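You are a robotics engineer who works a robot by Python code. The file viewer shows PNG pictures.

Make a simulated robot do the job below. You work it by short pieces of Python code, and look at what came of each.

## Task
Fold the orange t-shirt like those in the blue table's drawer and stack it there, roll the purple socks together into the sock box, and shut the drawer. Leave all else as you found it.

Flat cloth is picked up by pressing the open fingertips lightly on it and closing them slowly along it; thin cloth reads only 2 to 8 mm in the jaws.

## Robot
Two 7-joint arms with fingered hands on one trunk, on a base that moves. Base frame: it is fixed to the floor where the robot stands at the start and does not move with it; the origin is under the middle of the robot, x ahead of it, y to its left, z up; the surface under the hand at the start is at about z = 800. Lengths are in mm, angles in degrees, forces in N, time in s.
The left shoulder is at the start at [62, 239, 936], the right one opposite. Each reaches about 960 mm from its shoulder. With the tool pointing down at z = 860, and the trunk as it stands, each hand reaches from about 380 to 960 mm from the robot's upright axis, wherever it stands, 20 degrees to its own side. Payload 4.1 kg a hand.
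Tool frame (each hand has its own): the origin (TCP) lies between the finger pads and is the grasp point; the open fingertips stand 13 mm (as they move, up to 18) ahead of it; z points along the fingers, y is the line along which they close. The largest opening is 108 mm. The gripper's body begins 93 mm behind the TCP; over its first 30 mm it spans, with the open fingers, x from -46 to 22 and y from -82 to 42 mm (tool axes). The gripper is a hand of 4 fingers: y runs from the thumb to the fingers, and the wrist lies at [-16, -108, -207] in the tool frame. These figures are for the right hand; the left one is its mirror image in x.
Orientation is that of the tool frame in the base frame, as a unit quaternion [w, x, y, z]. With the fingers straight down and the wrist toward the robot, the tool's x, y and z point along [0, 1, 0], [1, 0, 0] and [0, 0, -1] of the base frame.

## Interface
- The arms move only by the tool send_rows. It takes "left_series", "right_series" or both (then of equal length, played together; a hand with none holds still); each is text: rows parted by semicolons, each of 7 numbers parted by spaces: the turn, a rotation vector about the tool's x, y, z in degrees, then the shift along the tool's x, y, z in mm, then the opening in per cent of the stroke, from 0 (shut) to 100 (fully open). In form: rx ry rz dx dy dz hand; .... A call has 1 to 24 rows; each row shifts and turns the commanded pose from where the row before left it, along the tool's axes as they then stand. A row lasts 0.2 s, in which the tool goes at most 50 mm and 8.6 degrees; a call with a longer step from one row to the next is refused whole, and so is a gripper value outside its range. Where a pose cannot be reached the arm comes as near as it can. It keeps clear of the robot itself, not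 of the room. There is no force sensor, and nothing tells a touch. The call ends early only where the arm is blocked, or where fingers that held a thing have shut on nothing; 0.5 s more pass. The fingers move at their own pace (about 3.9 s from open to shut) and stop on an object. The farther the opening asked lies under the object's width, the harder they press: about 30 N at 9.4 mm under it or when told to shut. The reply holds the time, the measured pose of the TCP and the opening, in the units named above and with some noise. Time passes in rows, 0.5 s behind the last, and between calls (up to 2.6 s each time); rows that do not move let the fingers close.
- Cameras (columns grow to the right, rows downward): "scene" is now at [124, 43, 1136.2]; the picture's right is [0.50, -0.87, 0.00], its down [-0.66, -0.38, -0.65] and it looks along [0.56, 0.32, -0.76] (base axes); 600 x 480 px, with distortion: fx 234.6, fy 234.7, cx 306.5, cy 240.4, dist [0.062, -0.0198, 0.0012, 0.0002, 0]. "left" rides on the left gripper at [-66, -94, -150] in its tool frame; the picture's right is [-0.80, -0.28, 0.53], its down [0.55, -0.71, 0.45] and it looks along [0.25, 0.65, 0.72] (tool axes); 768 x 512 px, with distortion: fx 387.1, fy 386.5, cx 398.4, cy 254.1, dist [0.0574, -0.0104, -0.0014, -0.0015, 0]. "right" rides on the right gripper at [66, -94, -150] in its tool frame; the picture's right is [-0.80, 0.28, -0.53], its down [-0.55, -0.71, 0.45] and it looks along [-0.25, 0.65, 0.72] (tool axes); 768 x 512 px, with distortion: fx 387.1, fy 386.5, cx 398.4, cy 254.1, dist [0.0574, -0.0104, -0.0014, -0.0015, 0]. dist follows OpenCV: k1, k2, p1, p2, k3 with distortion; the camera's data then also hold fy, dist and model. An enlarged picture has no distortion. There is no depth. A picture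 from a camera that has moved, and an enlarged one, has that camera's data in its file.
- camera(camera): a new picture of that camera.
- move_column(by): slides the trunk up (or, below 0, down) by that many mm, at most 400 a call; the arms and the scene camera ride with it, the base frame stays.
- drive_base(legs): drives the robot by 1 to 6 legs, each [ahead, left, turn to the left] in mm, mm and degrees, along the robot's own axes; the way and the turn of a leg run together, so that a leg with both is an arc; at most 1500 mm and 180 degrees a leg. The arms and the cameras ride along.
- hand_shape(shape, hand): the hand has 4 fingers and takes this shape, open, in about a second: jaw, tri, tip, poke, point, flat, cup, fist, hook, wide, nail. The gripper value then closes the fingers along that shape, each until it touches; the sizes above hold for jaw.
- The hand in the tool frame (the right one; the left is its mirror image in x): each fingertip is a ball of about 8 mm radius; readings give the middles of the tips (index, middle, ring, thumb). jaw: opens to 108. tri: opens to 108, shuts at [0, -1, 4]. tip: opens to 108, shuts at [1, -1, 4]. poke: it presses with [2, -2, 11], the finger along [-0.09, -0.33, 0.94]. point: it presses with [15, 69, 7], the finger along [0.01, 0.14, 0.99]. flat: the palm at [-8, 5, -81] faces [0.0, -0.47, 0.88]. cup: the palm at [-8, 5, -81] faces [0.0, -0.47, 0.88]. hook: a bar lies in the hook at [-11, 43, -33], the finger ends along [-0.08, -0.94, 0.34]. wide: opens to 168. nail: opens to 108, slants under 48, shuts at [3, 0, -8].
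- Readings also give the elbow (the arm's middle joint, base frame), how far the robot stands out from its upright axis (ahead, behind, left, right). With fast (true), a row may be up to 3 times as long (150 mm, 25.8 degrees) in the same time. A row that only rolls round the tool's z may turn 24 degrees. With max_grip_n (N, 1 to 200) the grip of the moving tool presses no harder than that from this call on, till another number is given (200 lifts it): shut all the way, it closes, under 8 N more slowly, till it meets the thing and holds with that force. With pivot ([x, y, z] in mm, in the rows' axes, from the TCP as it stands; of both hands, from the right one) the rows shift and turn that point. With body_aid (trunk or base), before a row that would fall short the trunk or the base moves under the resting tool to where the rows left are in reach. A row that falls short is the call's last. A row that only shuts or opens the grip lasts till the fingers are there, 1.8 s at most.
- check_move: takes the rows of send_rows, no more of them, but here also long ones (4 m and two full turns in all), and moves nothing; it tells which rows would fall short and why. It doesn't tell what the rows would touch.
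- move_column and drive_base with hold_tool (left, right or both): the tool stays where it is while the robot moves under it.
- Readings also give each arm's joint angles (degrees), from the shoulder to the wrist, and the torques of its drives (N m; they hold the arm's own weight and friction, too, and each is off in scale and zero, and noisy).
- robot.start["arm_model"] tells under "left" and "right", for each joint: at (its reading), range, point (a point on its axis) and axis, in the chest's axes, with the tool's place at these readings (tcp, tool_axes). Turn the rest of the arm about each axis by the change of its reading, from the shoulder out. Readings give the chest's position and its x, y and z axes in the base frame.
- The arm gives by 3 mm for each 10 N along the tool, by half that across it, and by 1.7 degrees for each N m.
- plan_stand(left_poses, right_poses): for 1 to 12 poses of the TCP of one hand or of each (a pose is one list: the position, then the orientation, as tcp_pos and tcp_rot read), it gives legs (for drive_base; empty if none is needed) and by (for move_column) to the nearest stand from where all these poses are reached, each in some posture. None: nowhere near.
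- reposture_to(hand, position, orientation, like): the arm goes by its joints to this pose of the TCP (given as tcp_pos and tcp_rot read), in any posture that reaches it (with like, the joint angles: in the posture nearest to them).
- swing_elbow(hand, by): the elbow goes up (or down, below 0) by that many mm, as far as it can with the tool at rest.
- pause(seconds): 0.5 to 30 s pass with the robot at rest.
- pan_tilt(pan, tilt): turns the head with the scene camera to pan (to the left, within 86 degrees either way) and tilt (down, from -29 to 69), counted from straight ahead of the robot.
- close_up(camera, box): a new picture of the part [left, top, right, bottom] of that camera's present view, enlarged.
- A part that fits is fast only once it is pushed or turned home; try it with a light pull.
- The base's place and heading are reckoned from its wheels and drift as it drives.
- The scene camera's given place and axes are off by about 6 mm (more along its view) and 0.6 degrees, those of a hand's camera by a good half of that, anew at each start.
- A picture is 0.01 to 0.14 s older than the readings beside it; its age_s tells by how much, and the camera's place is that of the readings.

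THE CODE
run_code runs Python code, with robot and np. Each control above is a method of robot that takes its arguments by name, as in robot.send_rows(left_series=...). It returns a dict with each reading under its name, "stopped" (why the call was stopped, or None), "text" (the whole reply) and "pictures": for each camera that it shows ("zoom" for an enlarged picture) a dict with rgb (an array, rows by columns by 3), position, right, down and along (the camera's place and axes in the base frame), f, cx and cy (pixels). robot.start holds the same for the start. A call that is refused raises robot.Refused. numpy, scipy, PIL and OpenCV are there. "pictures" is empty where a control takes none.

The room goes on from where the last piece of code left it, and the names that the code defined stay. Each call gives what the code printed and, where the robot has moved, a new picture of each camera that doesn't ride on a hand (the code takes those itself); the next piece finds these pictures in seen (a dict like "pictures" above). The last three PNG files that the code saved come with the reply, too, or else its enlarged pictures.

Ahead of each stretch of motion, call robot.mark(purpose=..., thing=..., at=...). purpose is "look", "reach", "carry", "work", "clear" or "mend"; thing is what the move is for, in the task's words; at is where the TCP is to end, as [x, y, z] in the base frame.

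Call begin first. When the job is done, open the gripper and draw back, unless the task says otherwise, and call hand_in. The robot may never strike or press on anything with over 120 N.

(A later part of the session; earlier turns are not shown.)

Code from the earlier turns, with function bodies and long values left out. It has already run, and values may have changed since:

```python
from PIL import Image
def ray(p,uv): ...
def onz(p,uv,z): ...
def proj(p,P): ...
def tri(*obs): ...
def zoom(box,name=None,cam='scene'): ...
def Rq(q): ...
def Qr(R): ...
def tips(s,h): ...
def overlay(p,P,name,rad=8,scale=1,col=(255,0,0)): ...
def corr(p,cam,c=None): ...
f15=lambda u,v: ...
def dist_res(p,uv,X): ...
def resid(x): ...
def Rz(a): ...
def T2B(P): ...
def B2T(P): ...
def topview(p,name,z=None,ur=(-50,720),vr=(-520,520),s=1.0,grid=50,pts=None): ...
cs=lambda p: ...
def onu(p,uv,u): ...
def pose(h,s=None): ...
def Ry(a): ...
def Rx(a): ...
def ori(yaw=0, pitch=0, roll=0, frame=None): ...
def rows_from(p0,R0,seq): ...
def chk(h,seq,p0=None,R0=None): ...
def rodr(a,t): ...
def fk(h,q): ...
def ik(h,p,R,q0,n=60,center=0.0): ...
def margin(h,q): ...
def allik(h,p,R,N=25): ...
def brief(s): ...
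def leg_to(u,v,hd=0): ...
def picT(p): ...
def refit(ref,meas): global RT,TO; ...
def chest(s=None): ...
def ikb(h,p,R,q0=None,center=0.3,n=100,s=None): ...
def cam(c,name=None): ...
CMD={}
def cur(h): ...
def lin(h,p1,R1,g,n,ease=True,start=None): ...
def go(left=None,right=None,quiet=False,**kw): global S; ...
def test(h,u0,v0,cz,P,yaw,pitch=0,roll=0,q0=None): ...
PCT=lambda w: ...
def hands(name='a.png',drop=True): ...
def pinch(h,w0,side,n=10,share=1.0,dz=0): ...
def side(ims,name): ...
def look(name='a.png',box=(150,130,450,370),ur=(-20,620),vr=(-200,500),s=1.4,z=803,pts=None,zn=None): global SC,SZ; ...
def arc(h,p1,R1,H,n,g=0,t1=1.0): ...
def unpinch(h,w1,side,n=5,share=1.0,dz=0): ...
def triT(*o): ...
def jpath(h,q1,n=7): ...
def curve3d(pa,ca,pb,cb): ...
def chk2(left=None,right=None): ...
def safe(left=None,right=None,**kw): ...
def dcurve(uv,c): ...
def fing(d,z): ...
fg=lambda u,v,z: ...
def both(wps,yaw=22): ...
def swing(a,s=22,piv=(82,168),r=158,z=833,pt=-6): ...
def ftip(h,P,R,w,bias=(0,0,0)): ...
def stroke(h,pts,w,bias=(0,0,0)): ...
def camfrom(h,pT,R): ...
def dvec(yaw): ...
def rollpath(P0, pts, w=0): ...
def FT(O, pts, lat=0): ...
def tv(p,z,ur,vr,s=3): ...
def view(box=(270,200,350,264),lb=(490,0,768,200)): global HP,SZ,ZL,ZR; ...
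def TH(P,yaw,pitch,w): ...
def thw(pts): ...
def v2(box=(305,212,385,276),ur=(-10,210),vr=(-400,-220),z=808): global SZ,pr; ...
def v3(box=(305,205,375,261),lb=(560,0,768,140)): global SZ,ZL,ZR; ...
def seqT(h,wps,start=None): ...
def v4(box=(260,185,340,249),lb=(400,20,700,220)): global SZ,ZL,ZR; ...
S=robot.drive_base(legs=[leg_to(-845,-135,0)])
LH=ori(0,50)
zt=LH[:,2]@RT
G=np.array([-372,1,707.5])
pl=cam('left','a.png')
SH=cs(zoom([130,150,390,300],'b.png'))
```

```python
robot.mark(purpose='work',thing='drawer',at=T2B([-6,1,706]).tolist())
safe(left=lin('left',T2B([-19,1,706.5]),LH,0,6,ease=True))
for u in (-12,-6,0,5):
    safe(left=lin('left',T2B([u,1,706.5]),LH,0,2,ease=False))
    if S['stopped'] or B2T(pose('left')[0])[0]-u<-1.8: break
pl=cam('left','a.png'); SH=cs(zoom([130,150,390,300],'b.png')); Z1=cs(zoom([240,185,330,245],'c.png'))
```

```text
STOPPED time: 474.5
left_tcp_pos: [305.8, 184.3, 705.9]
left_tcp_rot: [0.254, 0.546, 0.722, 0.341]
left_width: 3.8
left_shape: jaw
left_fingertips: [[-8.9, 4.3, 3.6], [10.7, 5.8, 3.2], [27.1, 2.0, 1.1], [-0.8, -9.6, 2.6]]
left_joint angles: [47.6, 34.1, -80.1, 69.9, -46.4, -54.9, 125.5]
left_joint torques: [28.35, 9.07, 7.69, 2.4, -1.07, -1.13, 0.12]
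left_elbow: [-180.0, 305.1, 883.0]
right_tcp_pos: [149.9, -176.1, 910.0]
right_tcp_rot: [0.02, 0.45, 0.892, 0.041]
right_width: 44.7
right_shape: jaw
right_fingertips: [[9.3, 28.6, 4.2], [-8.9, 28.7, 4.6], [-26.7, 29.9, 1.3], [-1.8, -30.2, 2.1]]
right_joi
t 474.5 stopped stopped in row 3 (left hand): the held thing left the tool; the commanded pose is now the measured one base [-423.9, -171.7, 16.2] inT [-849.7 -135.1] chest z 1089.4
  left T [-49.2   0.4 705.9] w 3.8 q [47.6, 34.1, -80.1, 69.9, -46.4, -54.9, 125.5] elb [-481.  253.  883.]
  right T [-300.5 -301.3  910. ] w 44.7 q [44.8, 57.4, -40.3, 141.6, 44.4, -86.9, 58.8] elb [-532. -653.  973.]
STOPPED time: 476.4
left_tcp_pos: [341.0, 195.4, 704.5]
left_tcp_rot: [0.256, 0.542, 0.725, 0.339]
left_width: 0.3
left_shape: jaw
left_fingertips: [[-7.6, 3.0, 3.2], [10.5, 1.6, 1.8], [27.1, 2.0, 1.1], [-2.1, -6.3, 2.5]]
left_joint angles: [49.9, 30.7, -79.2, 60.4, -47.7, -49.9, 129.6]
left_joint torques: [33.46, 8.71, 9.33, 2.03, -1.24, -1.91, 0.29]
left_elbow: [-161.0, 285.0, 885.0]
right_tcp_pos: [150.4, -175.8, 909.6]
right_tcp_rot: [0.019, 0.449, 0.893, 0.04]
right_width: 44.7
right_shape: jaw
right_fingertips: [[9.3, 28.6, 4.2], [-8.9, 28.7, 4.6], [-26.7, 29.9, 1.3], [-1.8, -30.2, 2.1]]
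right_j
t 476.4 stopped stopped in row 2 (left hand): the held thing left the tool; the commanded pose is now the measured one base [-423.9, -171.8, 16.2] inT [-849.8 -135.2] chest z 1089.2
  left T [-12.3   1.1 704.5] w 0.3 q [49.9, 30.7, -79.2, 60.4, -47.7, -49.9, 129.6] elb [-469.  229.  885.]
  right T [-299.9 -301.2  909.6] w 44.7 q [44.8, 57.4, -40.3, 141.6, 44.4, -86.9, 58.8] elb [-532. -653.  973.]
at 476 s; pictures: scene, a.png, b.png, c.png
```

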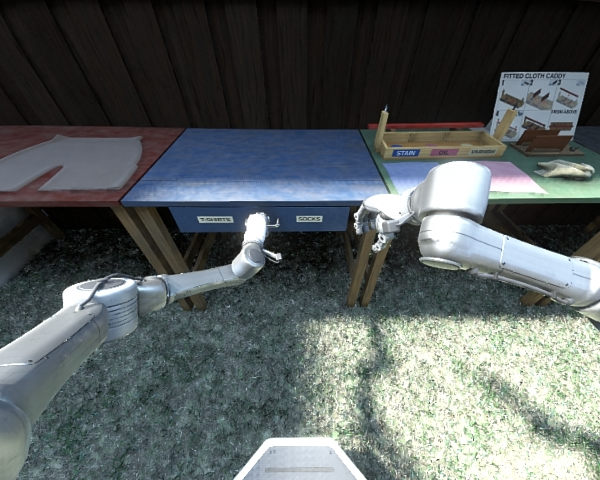

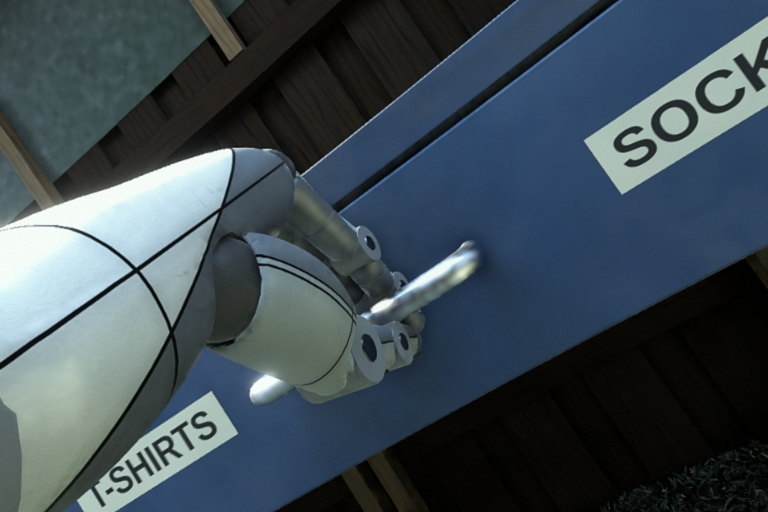

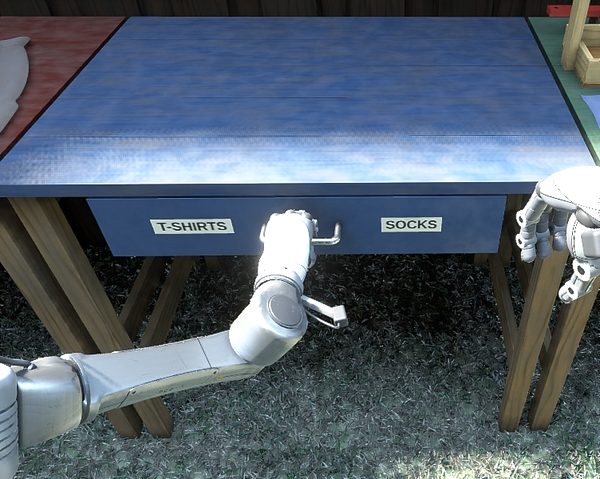

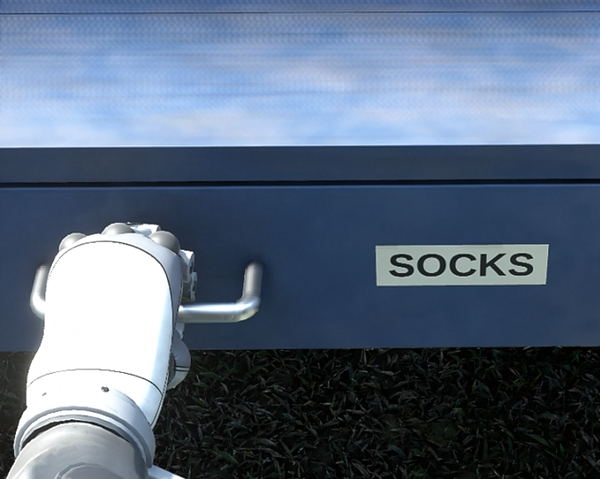

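```python
CMD.clear()
for u in (-7,-2,3,7):
    safe(left=lin('left',T2B([u,1,705]),LH,0,2,ease=False))
    print(S['left_joint torques'])
    if S['stopped'] or B2T(pose('left')[0])[0]-u<-2.2: break
pl=cam('left','a.png'); SH=cs(zoom([130,150,390,300])); Z1=cs(zoom([240,185,330,245],'c.png')); print(B2T(tips(S,'left')))
```

```text
left off [-0.2 -0.4  1.5] 0.5
t 477.3 stopped None base [-423.9, -171.8, 16.2] inT [-849.8 -135.2] chest z 1089.3
  left T [ -7.2   0.6 706.5] w 5.8 q [50.3, 30.3, -79.1, 59.2, -47.7, -49.1, 130.0] elb [-465.  226.  886.]
  right T [-300.1 -301.4  909.5] w 44.7 q [44.8, 57.4, -40.3, 141.5, 44.4, -86.8, 58.7] elb [-532. -653.  973.]
[33.23, 8.48, 8.47, 2.29, -1.08, -1.63, 0.26]
  left off [-0.2 -0.2  0.8] 0.6
t 478.3 stopped None base [-423.9, -171.7, 16.2] inT [-849.7 -135.1] chest z 1089.3
  left T [ -2.2   0.8 705.8] w 2.0 q [50.6, 29.7, -79.2, 57.5, -48.4, -48.4, 131.0] elb [-463.  222.  887.]
  right T [-300.4 -301.2  910.1] w 44.7 q [44.9, 57.4, -40.3, 141.6, 44.4, -86.9, 58.8] elb [-532. -653.  974.]
[35.07, 9.45, 9.05, 2.55, -0.84, -1.67, 0.21]
  left off [-1.7 -0.7 -0.6] 0.5
t 479.2 stopped None base [-424.0, -171.8, 16.2] inT [-849.9 -135.2] chest z 1089.2
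  left T [  1.3   0.3 704.4] w 2.6 q [50.9, 29.2, -79.2, 56.3, -48.6, -47.7, 131.6] elb [-462.  219.  887.]
  right T [-300.  -301.4  909.7] w 44.7 q [44.9, 57.4, -40.3, 141.5, 44.5, -86.9, 58.8] elb [-532. -653.  973.]
[36.33, 10.2, 9.29, 1.46, -0.73, -2.27, 0.22]
  left off [-2.7 -0.5 -1.1] 0.6
t 480.1 stopped None base [-424.0, -171.8, 16.2] inT [-849.9 -135.2] chest z 1089.2
  left T [  4.3   0.5 703.9] w 2.0 q [51.1, 28.8, -79.2, 55.1, -49.1, -47.3, 132.3] elb [-461.  215.  887.]
  right T [-300.2 -301.3  909.9] w 44.7 q [44.9, 57.4, -40.3, 141.6, 44.5, -86.9, 58.8] elb [-532. -653.  973.]
[41.53, 11.58, 10.68, 0.35, -0.79, -3.13, 0.31]
[[  7.4  -8.2 704.1]
 [  5.7  10.5 703.6]
 [  6.4  27.6 704.7]
 [  0.7  -0.7 696.4]]
at 480 s; pictures: scene, a.png, c.png
```

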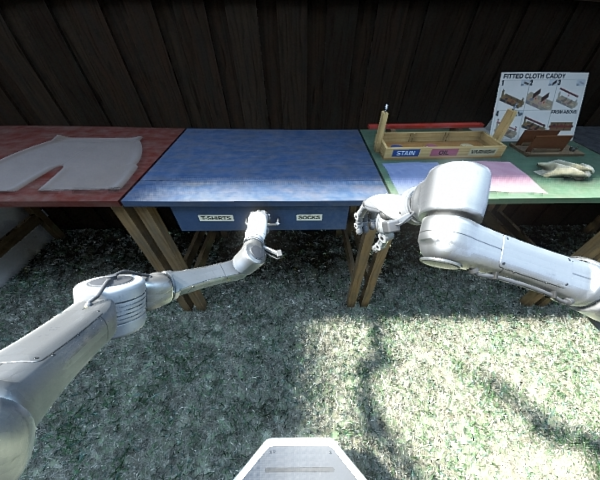

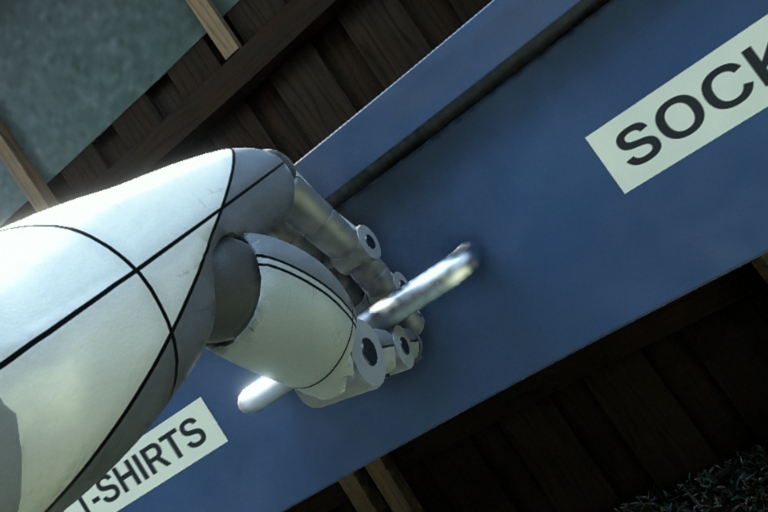

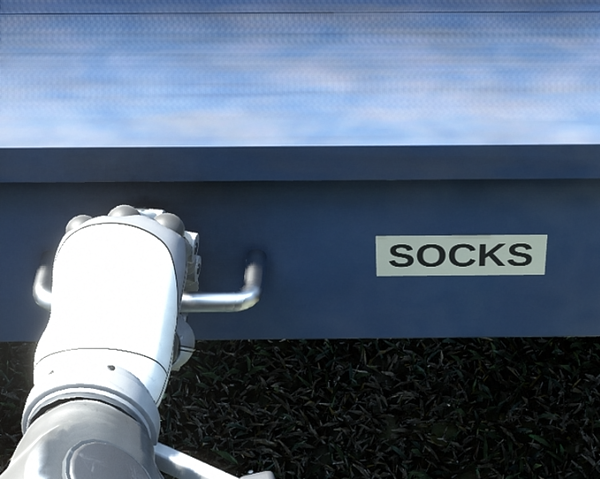

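```python
print(curve3d(Z1,[(195,302),(215,302),(232,301)],pl,[(375,314),(420,288),(458,267)]))
print('label',triT((Z1,(376,276)),(pl,(625,192))),triT((Z1,(376,236)),(pl,(585,138))))
print('edge',curve3d(Z1,[(300,146),(350,146)],pl,[(305,154),(400,76),(490,2)]))
p0=cs(robot.start['pictures']['scene'])
bar=np.array([[-26,55,715],[-26,-45,715.]])
now=cam('scene')
overlay(p0,T2B(bar),'a.png',rad=7,scale=2.5,col=(0,255,0)); overlay(Z1,T2B(bar),'b.png',rad=7,col=(0,255,0))
```

```text
[[-29.5 -17.8 718.7   0. ]
 [-28.8 -28.9 718.1   0.1]
 [-27.1 -38.3 717.4   0. ]]
label (array([  14.2, -117.3,  702.1]), [1.6, 1.6]) (array([  16.4, -117.6,  730.5]), [1.7, 1.7])
edge [[   6.6  -79.5  799.6    0.1]
 [   7.1 -106.5  799.4    0. ]]
at 480 s; pictures: a.png, b.png
```

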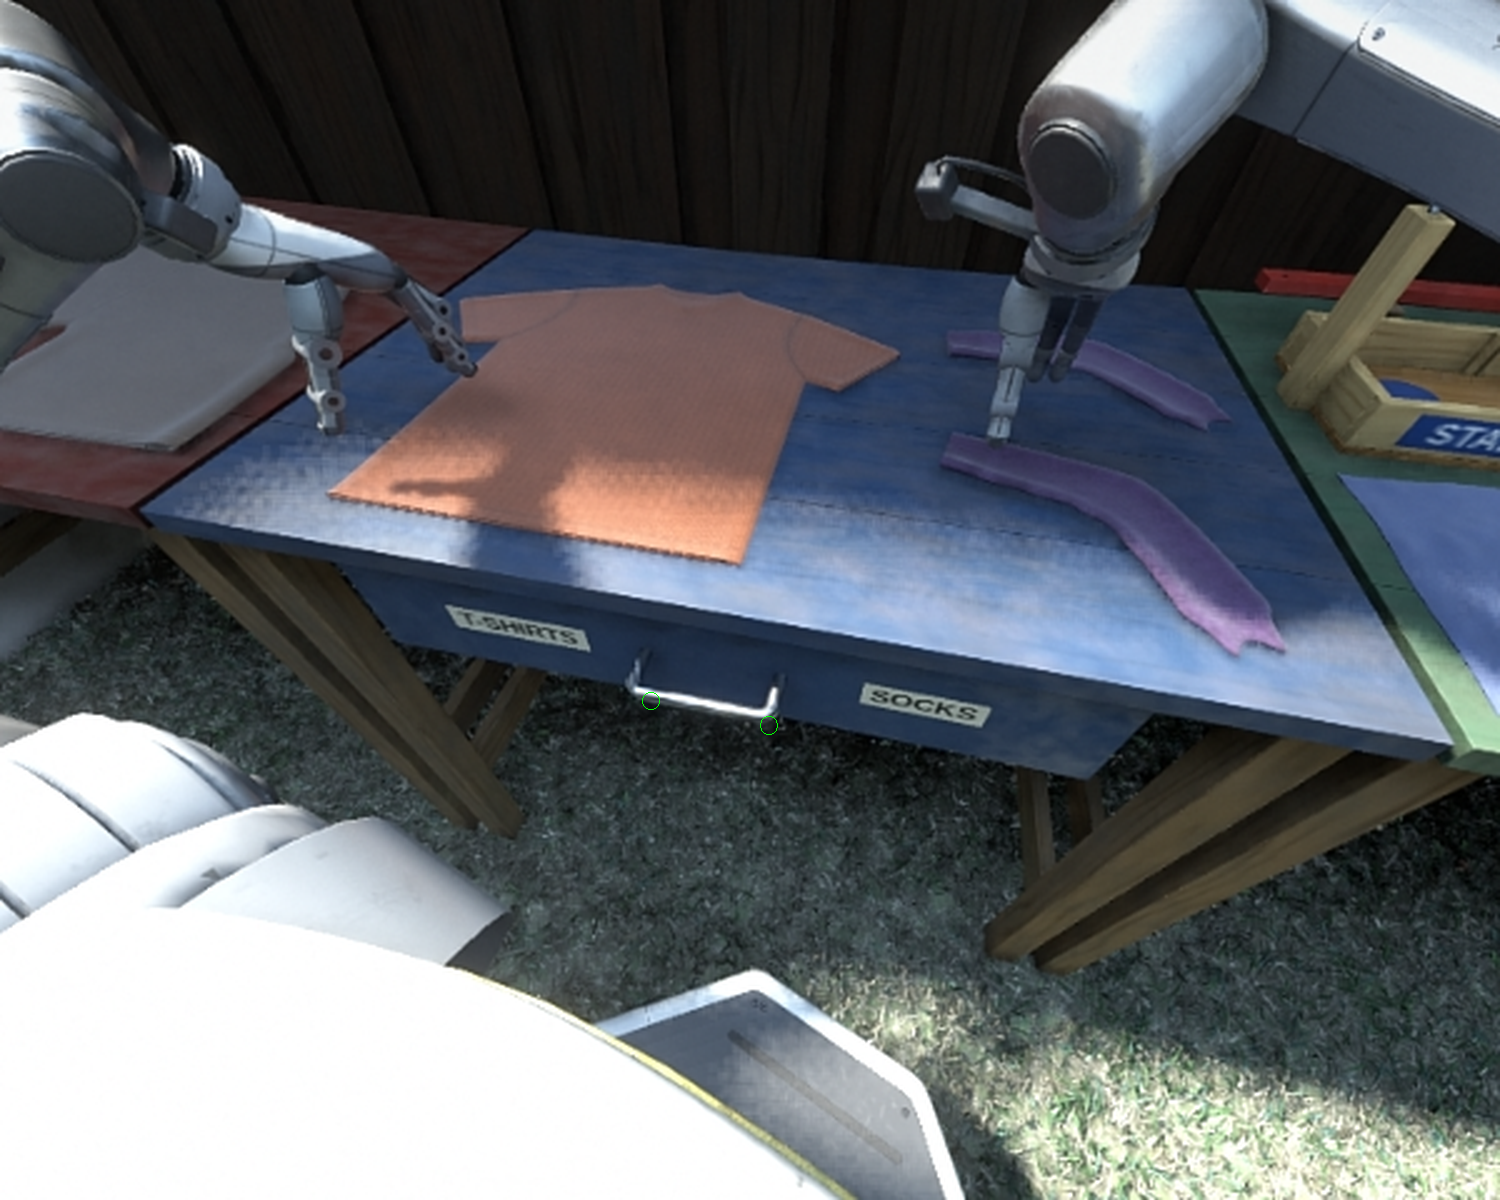

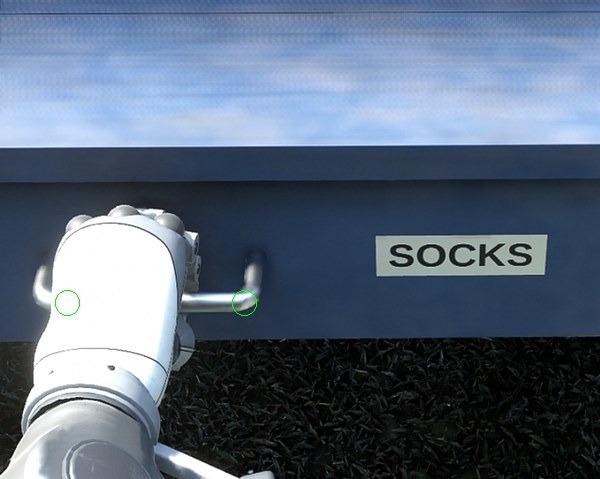

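```python
im=Image.fromarray(p0['rgb']).crop((230,230,420,310)).resize((1520,640),Image.BICUBIC); im.save('a.png')
f=lambda x,y:[(x+.5)/2.5-.5,(y+.5)/2.5-.5]
print('start edge',B2T(onz(p0,np.array([f(700,606),f(950,645)]),799.5)))
print('start bar',B2T(onz(p0,np.array([f(670,696),f(740,708)]),718)))
print('start label low',B2T(onz(p0,np.array([f(860,706),f(983,727)]),702)),'top',B2T(onz(p0,np.array([f(867,684),f(992,706)]),730.5)))
print('now edge',B2T(onz(Z1,np.array([[300,146],[500,145.]]),799.5)))
print('now bar',B2T(onz(Z1,np.array([[195,302],[225,302.]]),718)))
print('now label',B2T(onz(Z1,np.array([[376,276],[546,275.]]),702)),B2T(onz(Z1,np.array([[376,236],[548,235.]]),730.5)))
```

```text
start edge [[  15.    18.9  799.5]
 [  21.6 -166.6  799.5]]
start bar [[-19.6  40.4 718. ]
 [-17.4 -19.  718. ]]
start label low [[  17.1 -115.3  702. ]
 [  21.3 -216.4  702. ]] top [[  21.3 -116.8  730.5]
 [  24.1 -215.5  730.5]]
now edge [[   6.8  -79.4  799.5]
 [   8.  -188.5  799.5]]
now bar [[-28.7 -17.6 718. ]
 [-28.7 -34.5 718. ]]
now label [[  13.2 -118.7  702. ]
 [  14.1 -219.5  702. ]] [[  15.2 -119.2  730.5]
 [  16.2 -219.2  730.5]]
at 480 s; pictures: a.png
```

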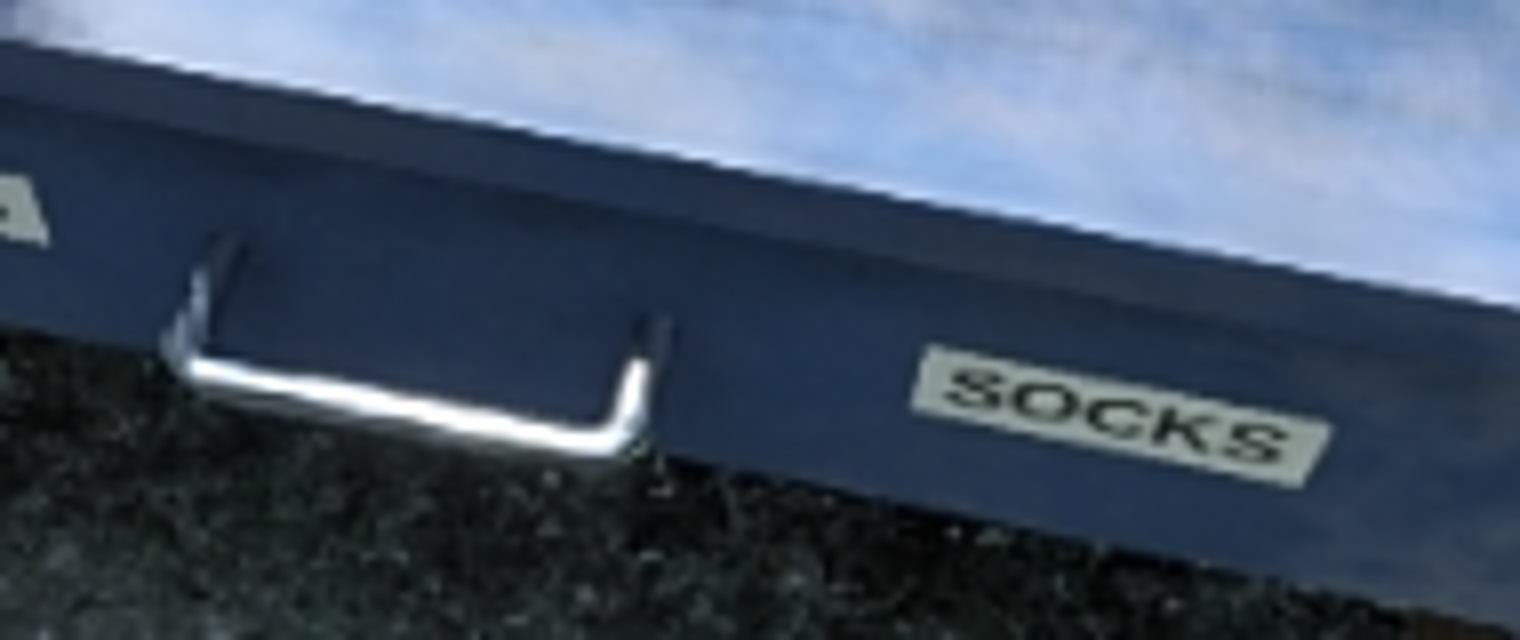

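```python
g=lambda x,y:[230+(x+.5)/8-.5,230+(y+.5)/8-.5]
print('start edge',B2T(onz(p0,np.array([g(500,126),g(900,198),g(1300,267)]),799.5)))
print('start bar',B2T(onz(p0,np.array([g(300,395),g(500,432)]),718)))
print('start label',B2T(onz(p0,np.array([g(910,408),g(1300,488)]),702)),B2T(onz(p0,np.array([g(927,345),g(1333,425)]),730.5)))
```

```text
start edge [[  12.8   -6.   799.5]
 [  13.4 -100.1  799.5]
 [  15.  -187.9  799.5]]
start bar [[-21.7  41.  718. ]
 [-20.5 -12.1 718. ]]
start label [[  20.7 -114.   702. ]
 [  20.8 -214.7  702. ]] [[  22.3 -114.5  730.5]
 [  22.6 -214.8  730.5]]
at 480 s; pictures: none, as the robot has not moved
```

```python
G2=np.array([-14,1,706.])
wp=[([-2,1,705],LH,6,2),([-8,1,705.5],LH,20,3),(G2,LH,36,3),(G2-55*zt,LH,38,3),([-130,15,790],ori(-4,42),65,5),([-220,40,840],ori(-8,32),90,5)]
robot.mark(purpose='clear',thing='drawer',at=T2B(wp[-1][0]).tolist())
sl=seqT('left',wp); pR,RR=cur('right')
sr=[(pR,RR,PCT(44))]*(len(sl)-10)+[(pR,RR,PCT(90))]*10
safe(left=sl,right=sr)
Z1=cs(zoom([240,185,330,245],'a.png')); SH=cs(zoom([100,100,420,330],'b.png'))
```

```text
left off [0.2 0.2 2.2] 0.2
  right off [-0.3  0.3  0.2] 0.1
t 484.8 stopped None base [-423.9, -171.7, 16.2] inT [-849.7 -135.1] chest z 1089.0
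  left T [-219.8   40.2  842.2] w 91.3 q [49.5, 63.0, -77.5, 127.5, -11.9, -66.3, 96.8] elb [-538.  397.  997.]
  right T [-300.5 -301.   910.1] w 89.0 q [44.9, 57.4, -40.3, 141.4, 44.5, -86.8, 58.7] elb [-532. -653.  973.]
at 485 s; pictures: scene, a.png, b.png
```

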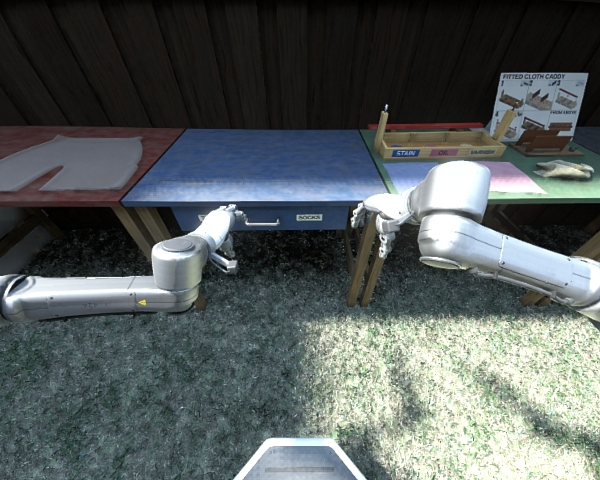

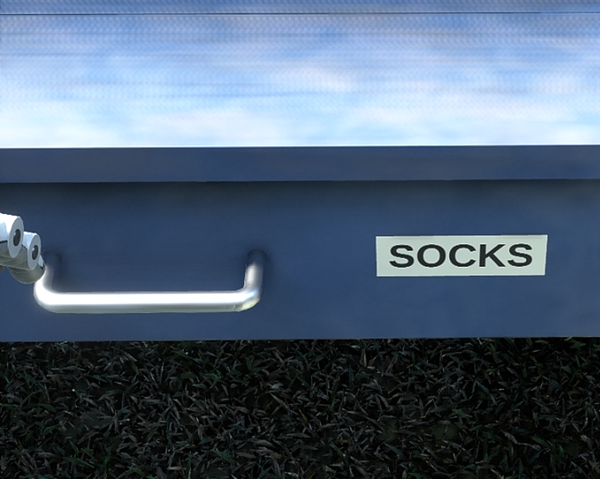

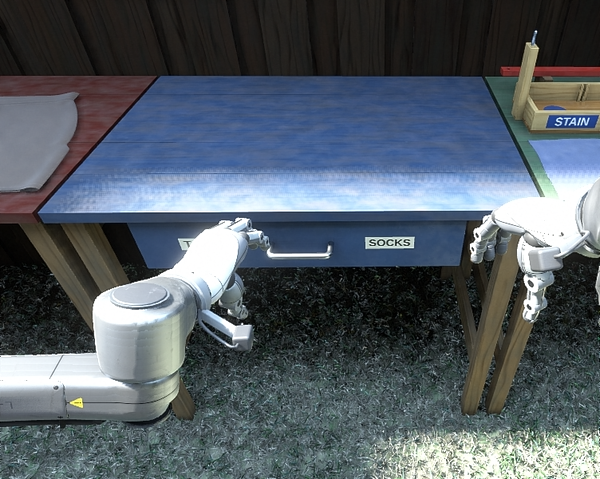

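Request:
hand_in()

```text
Handed in.
```

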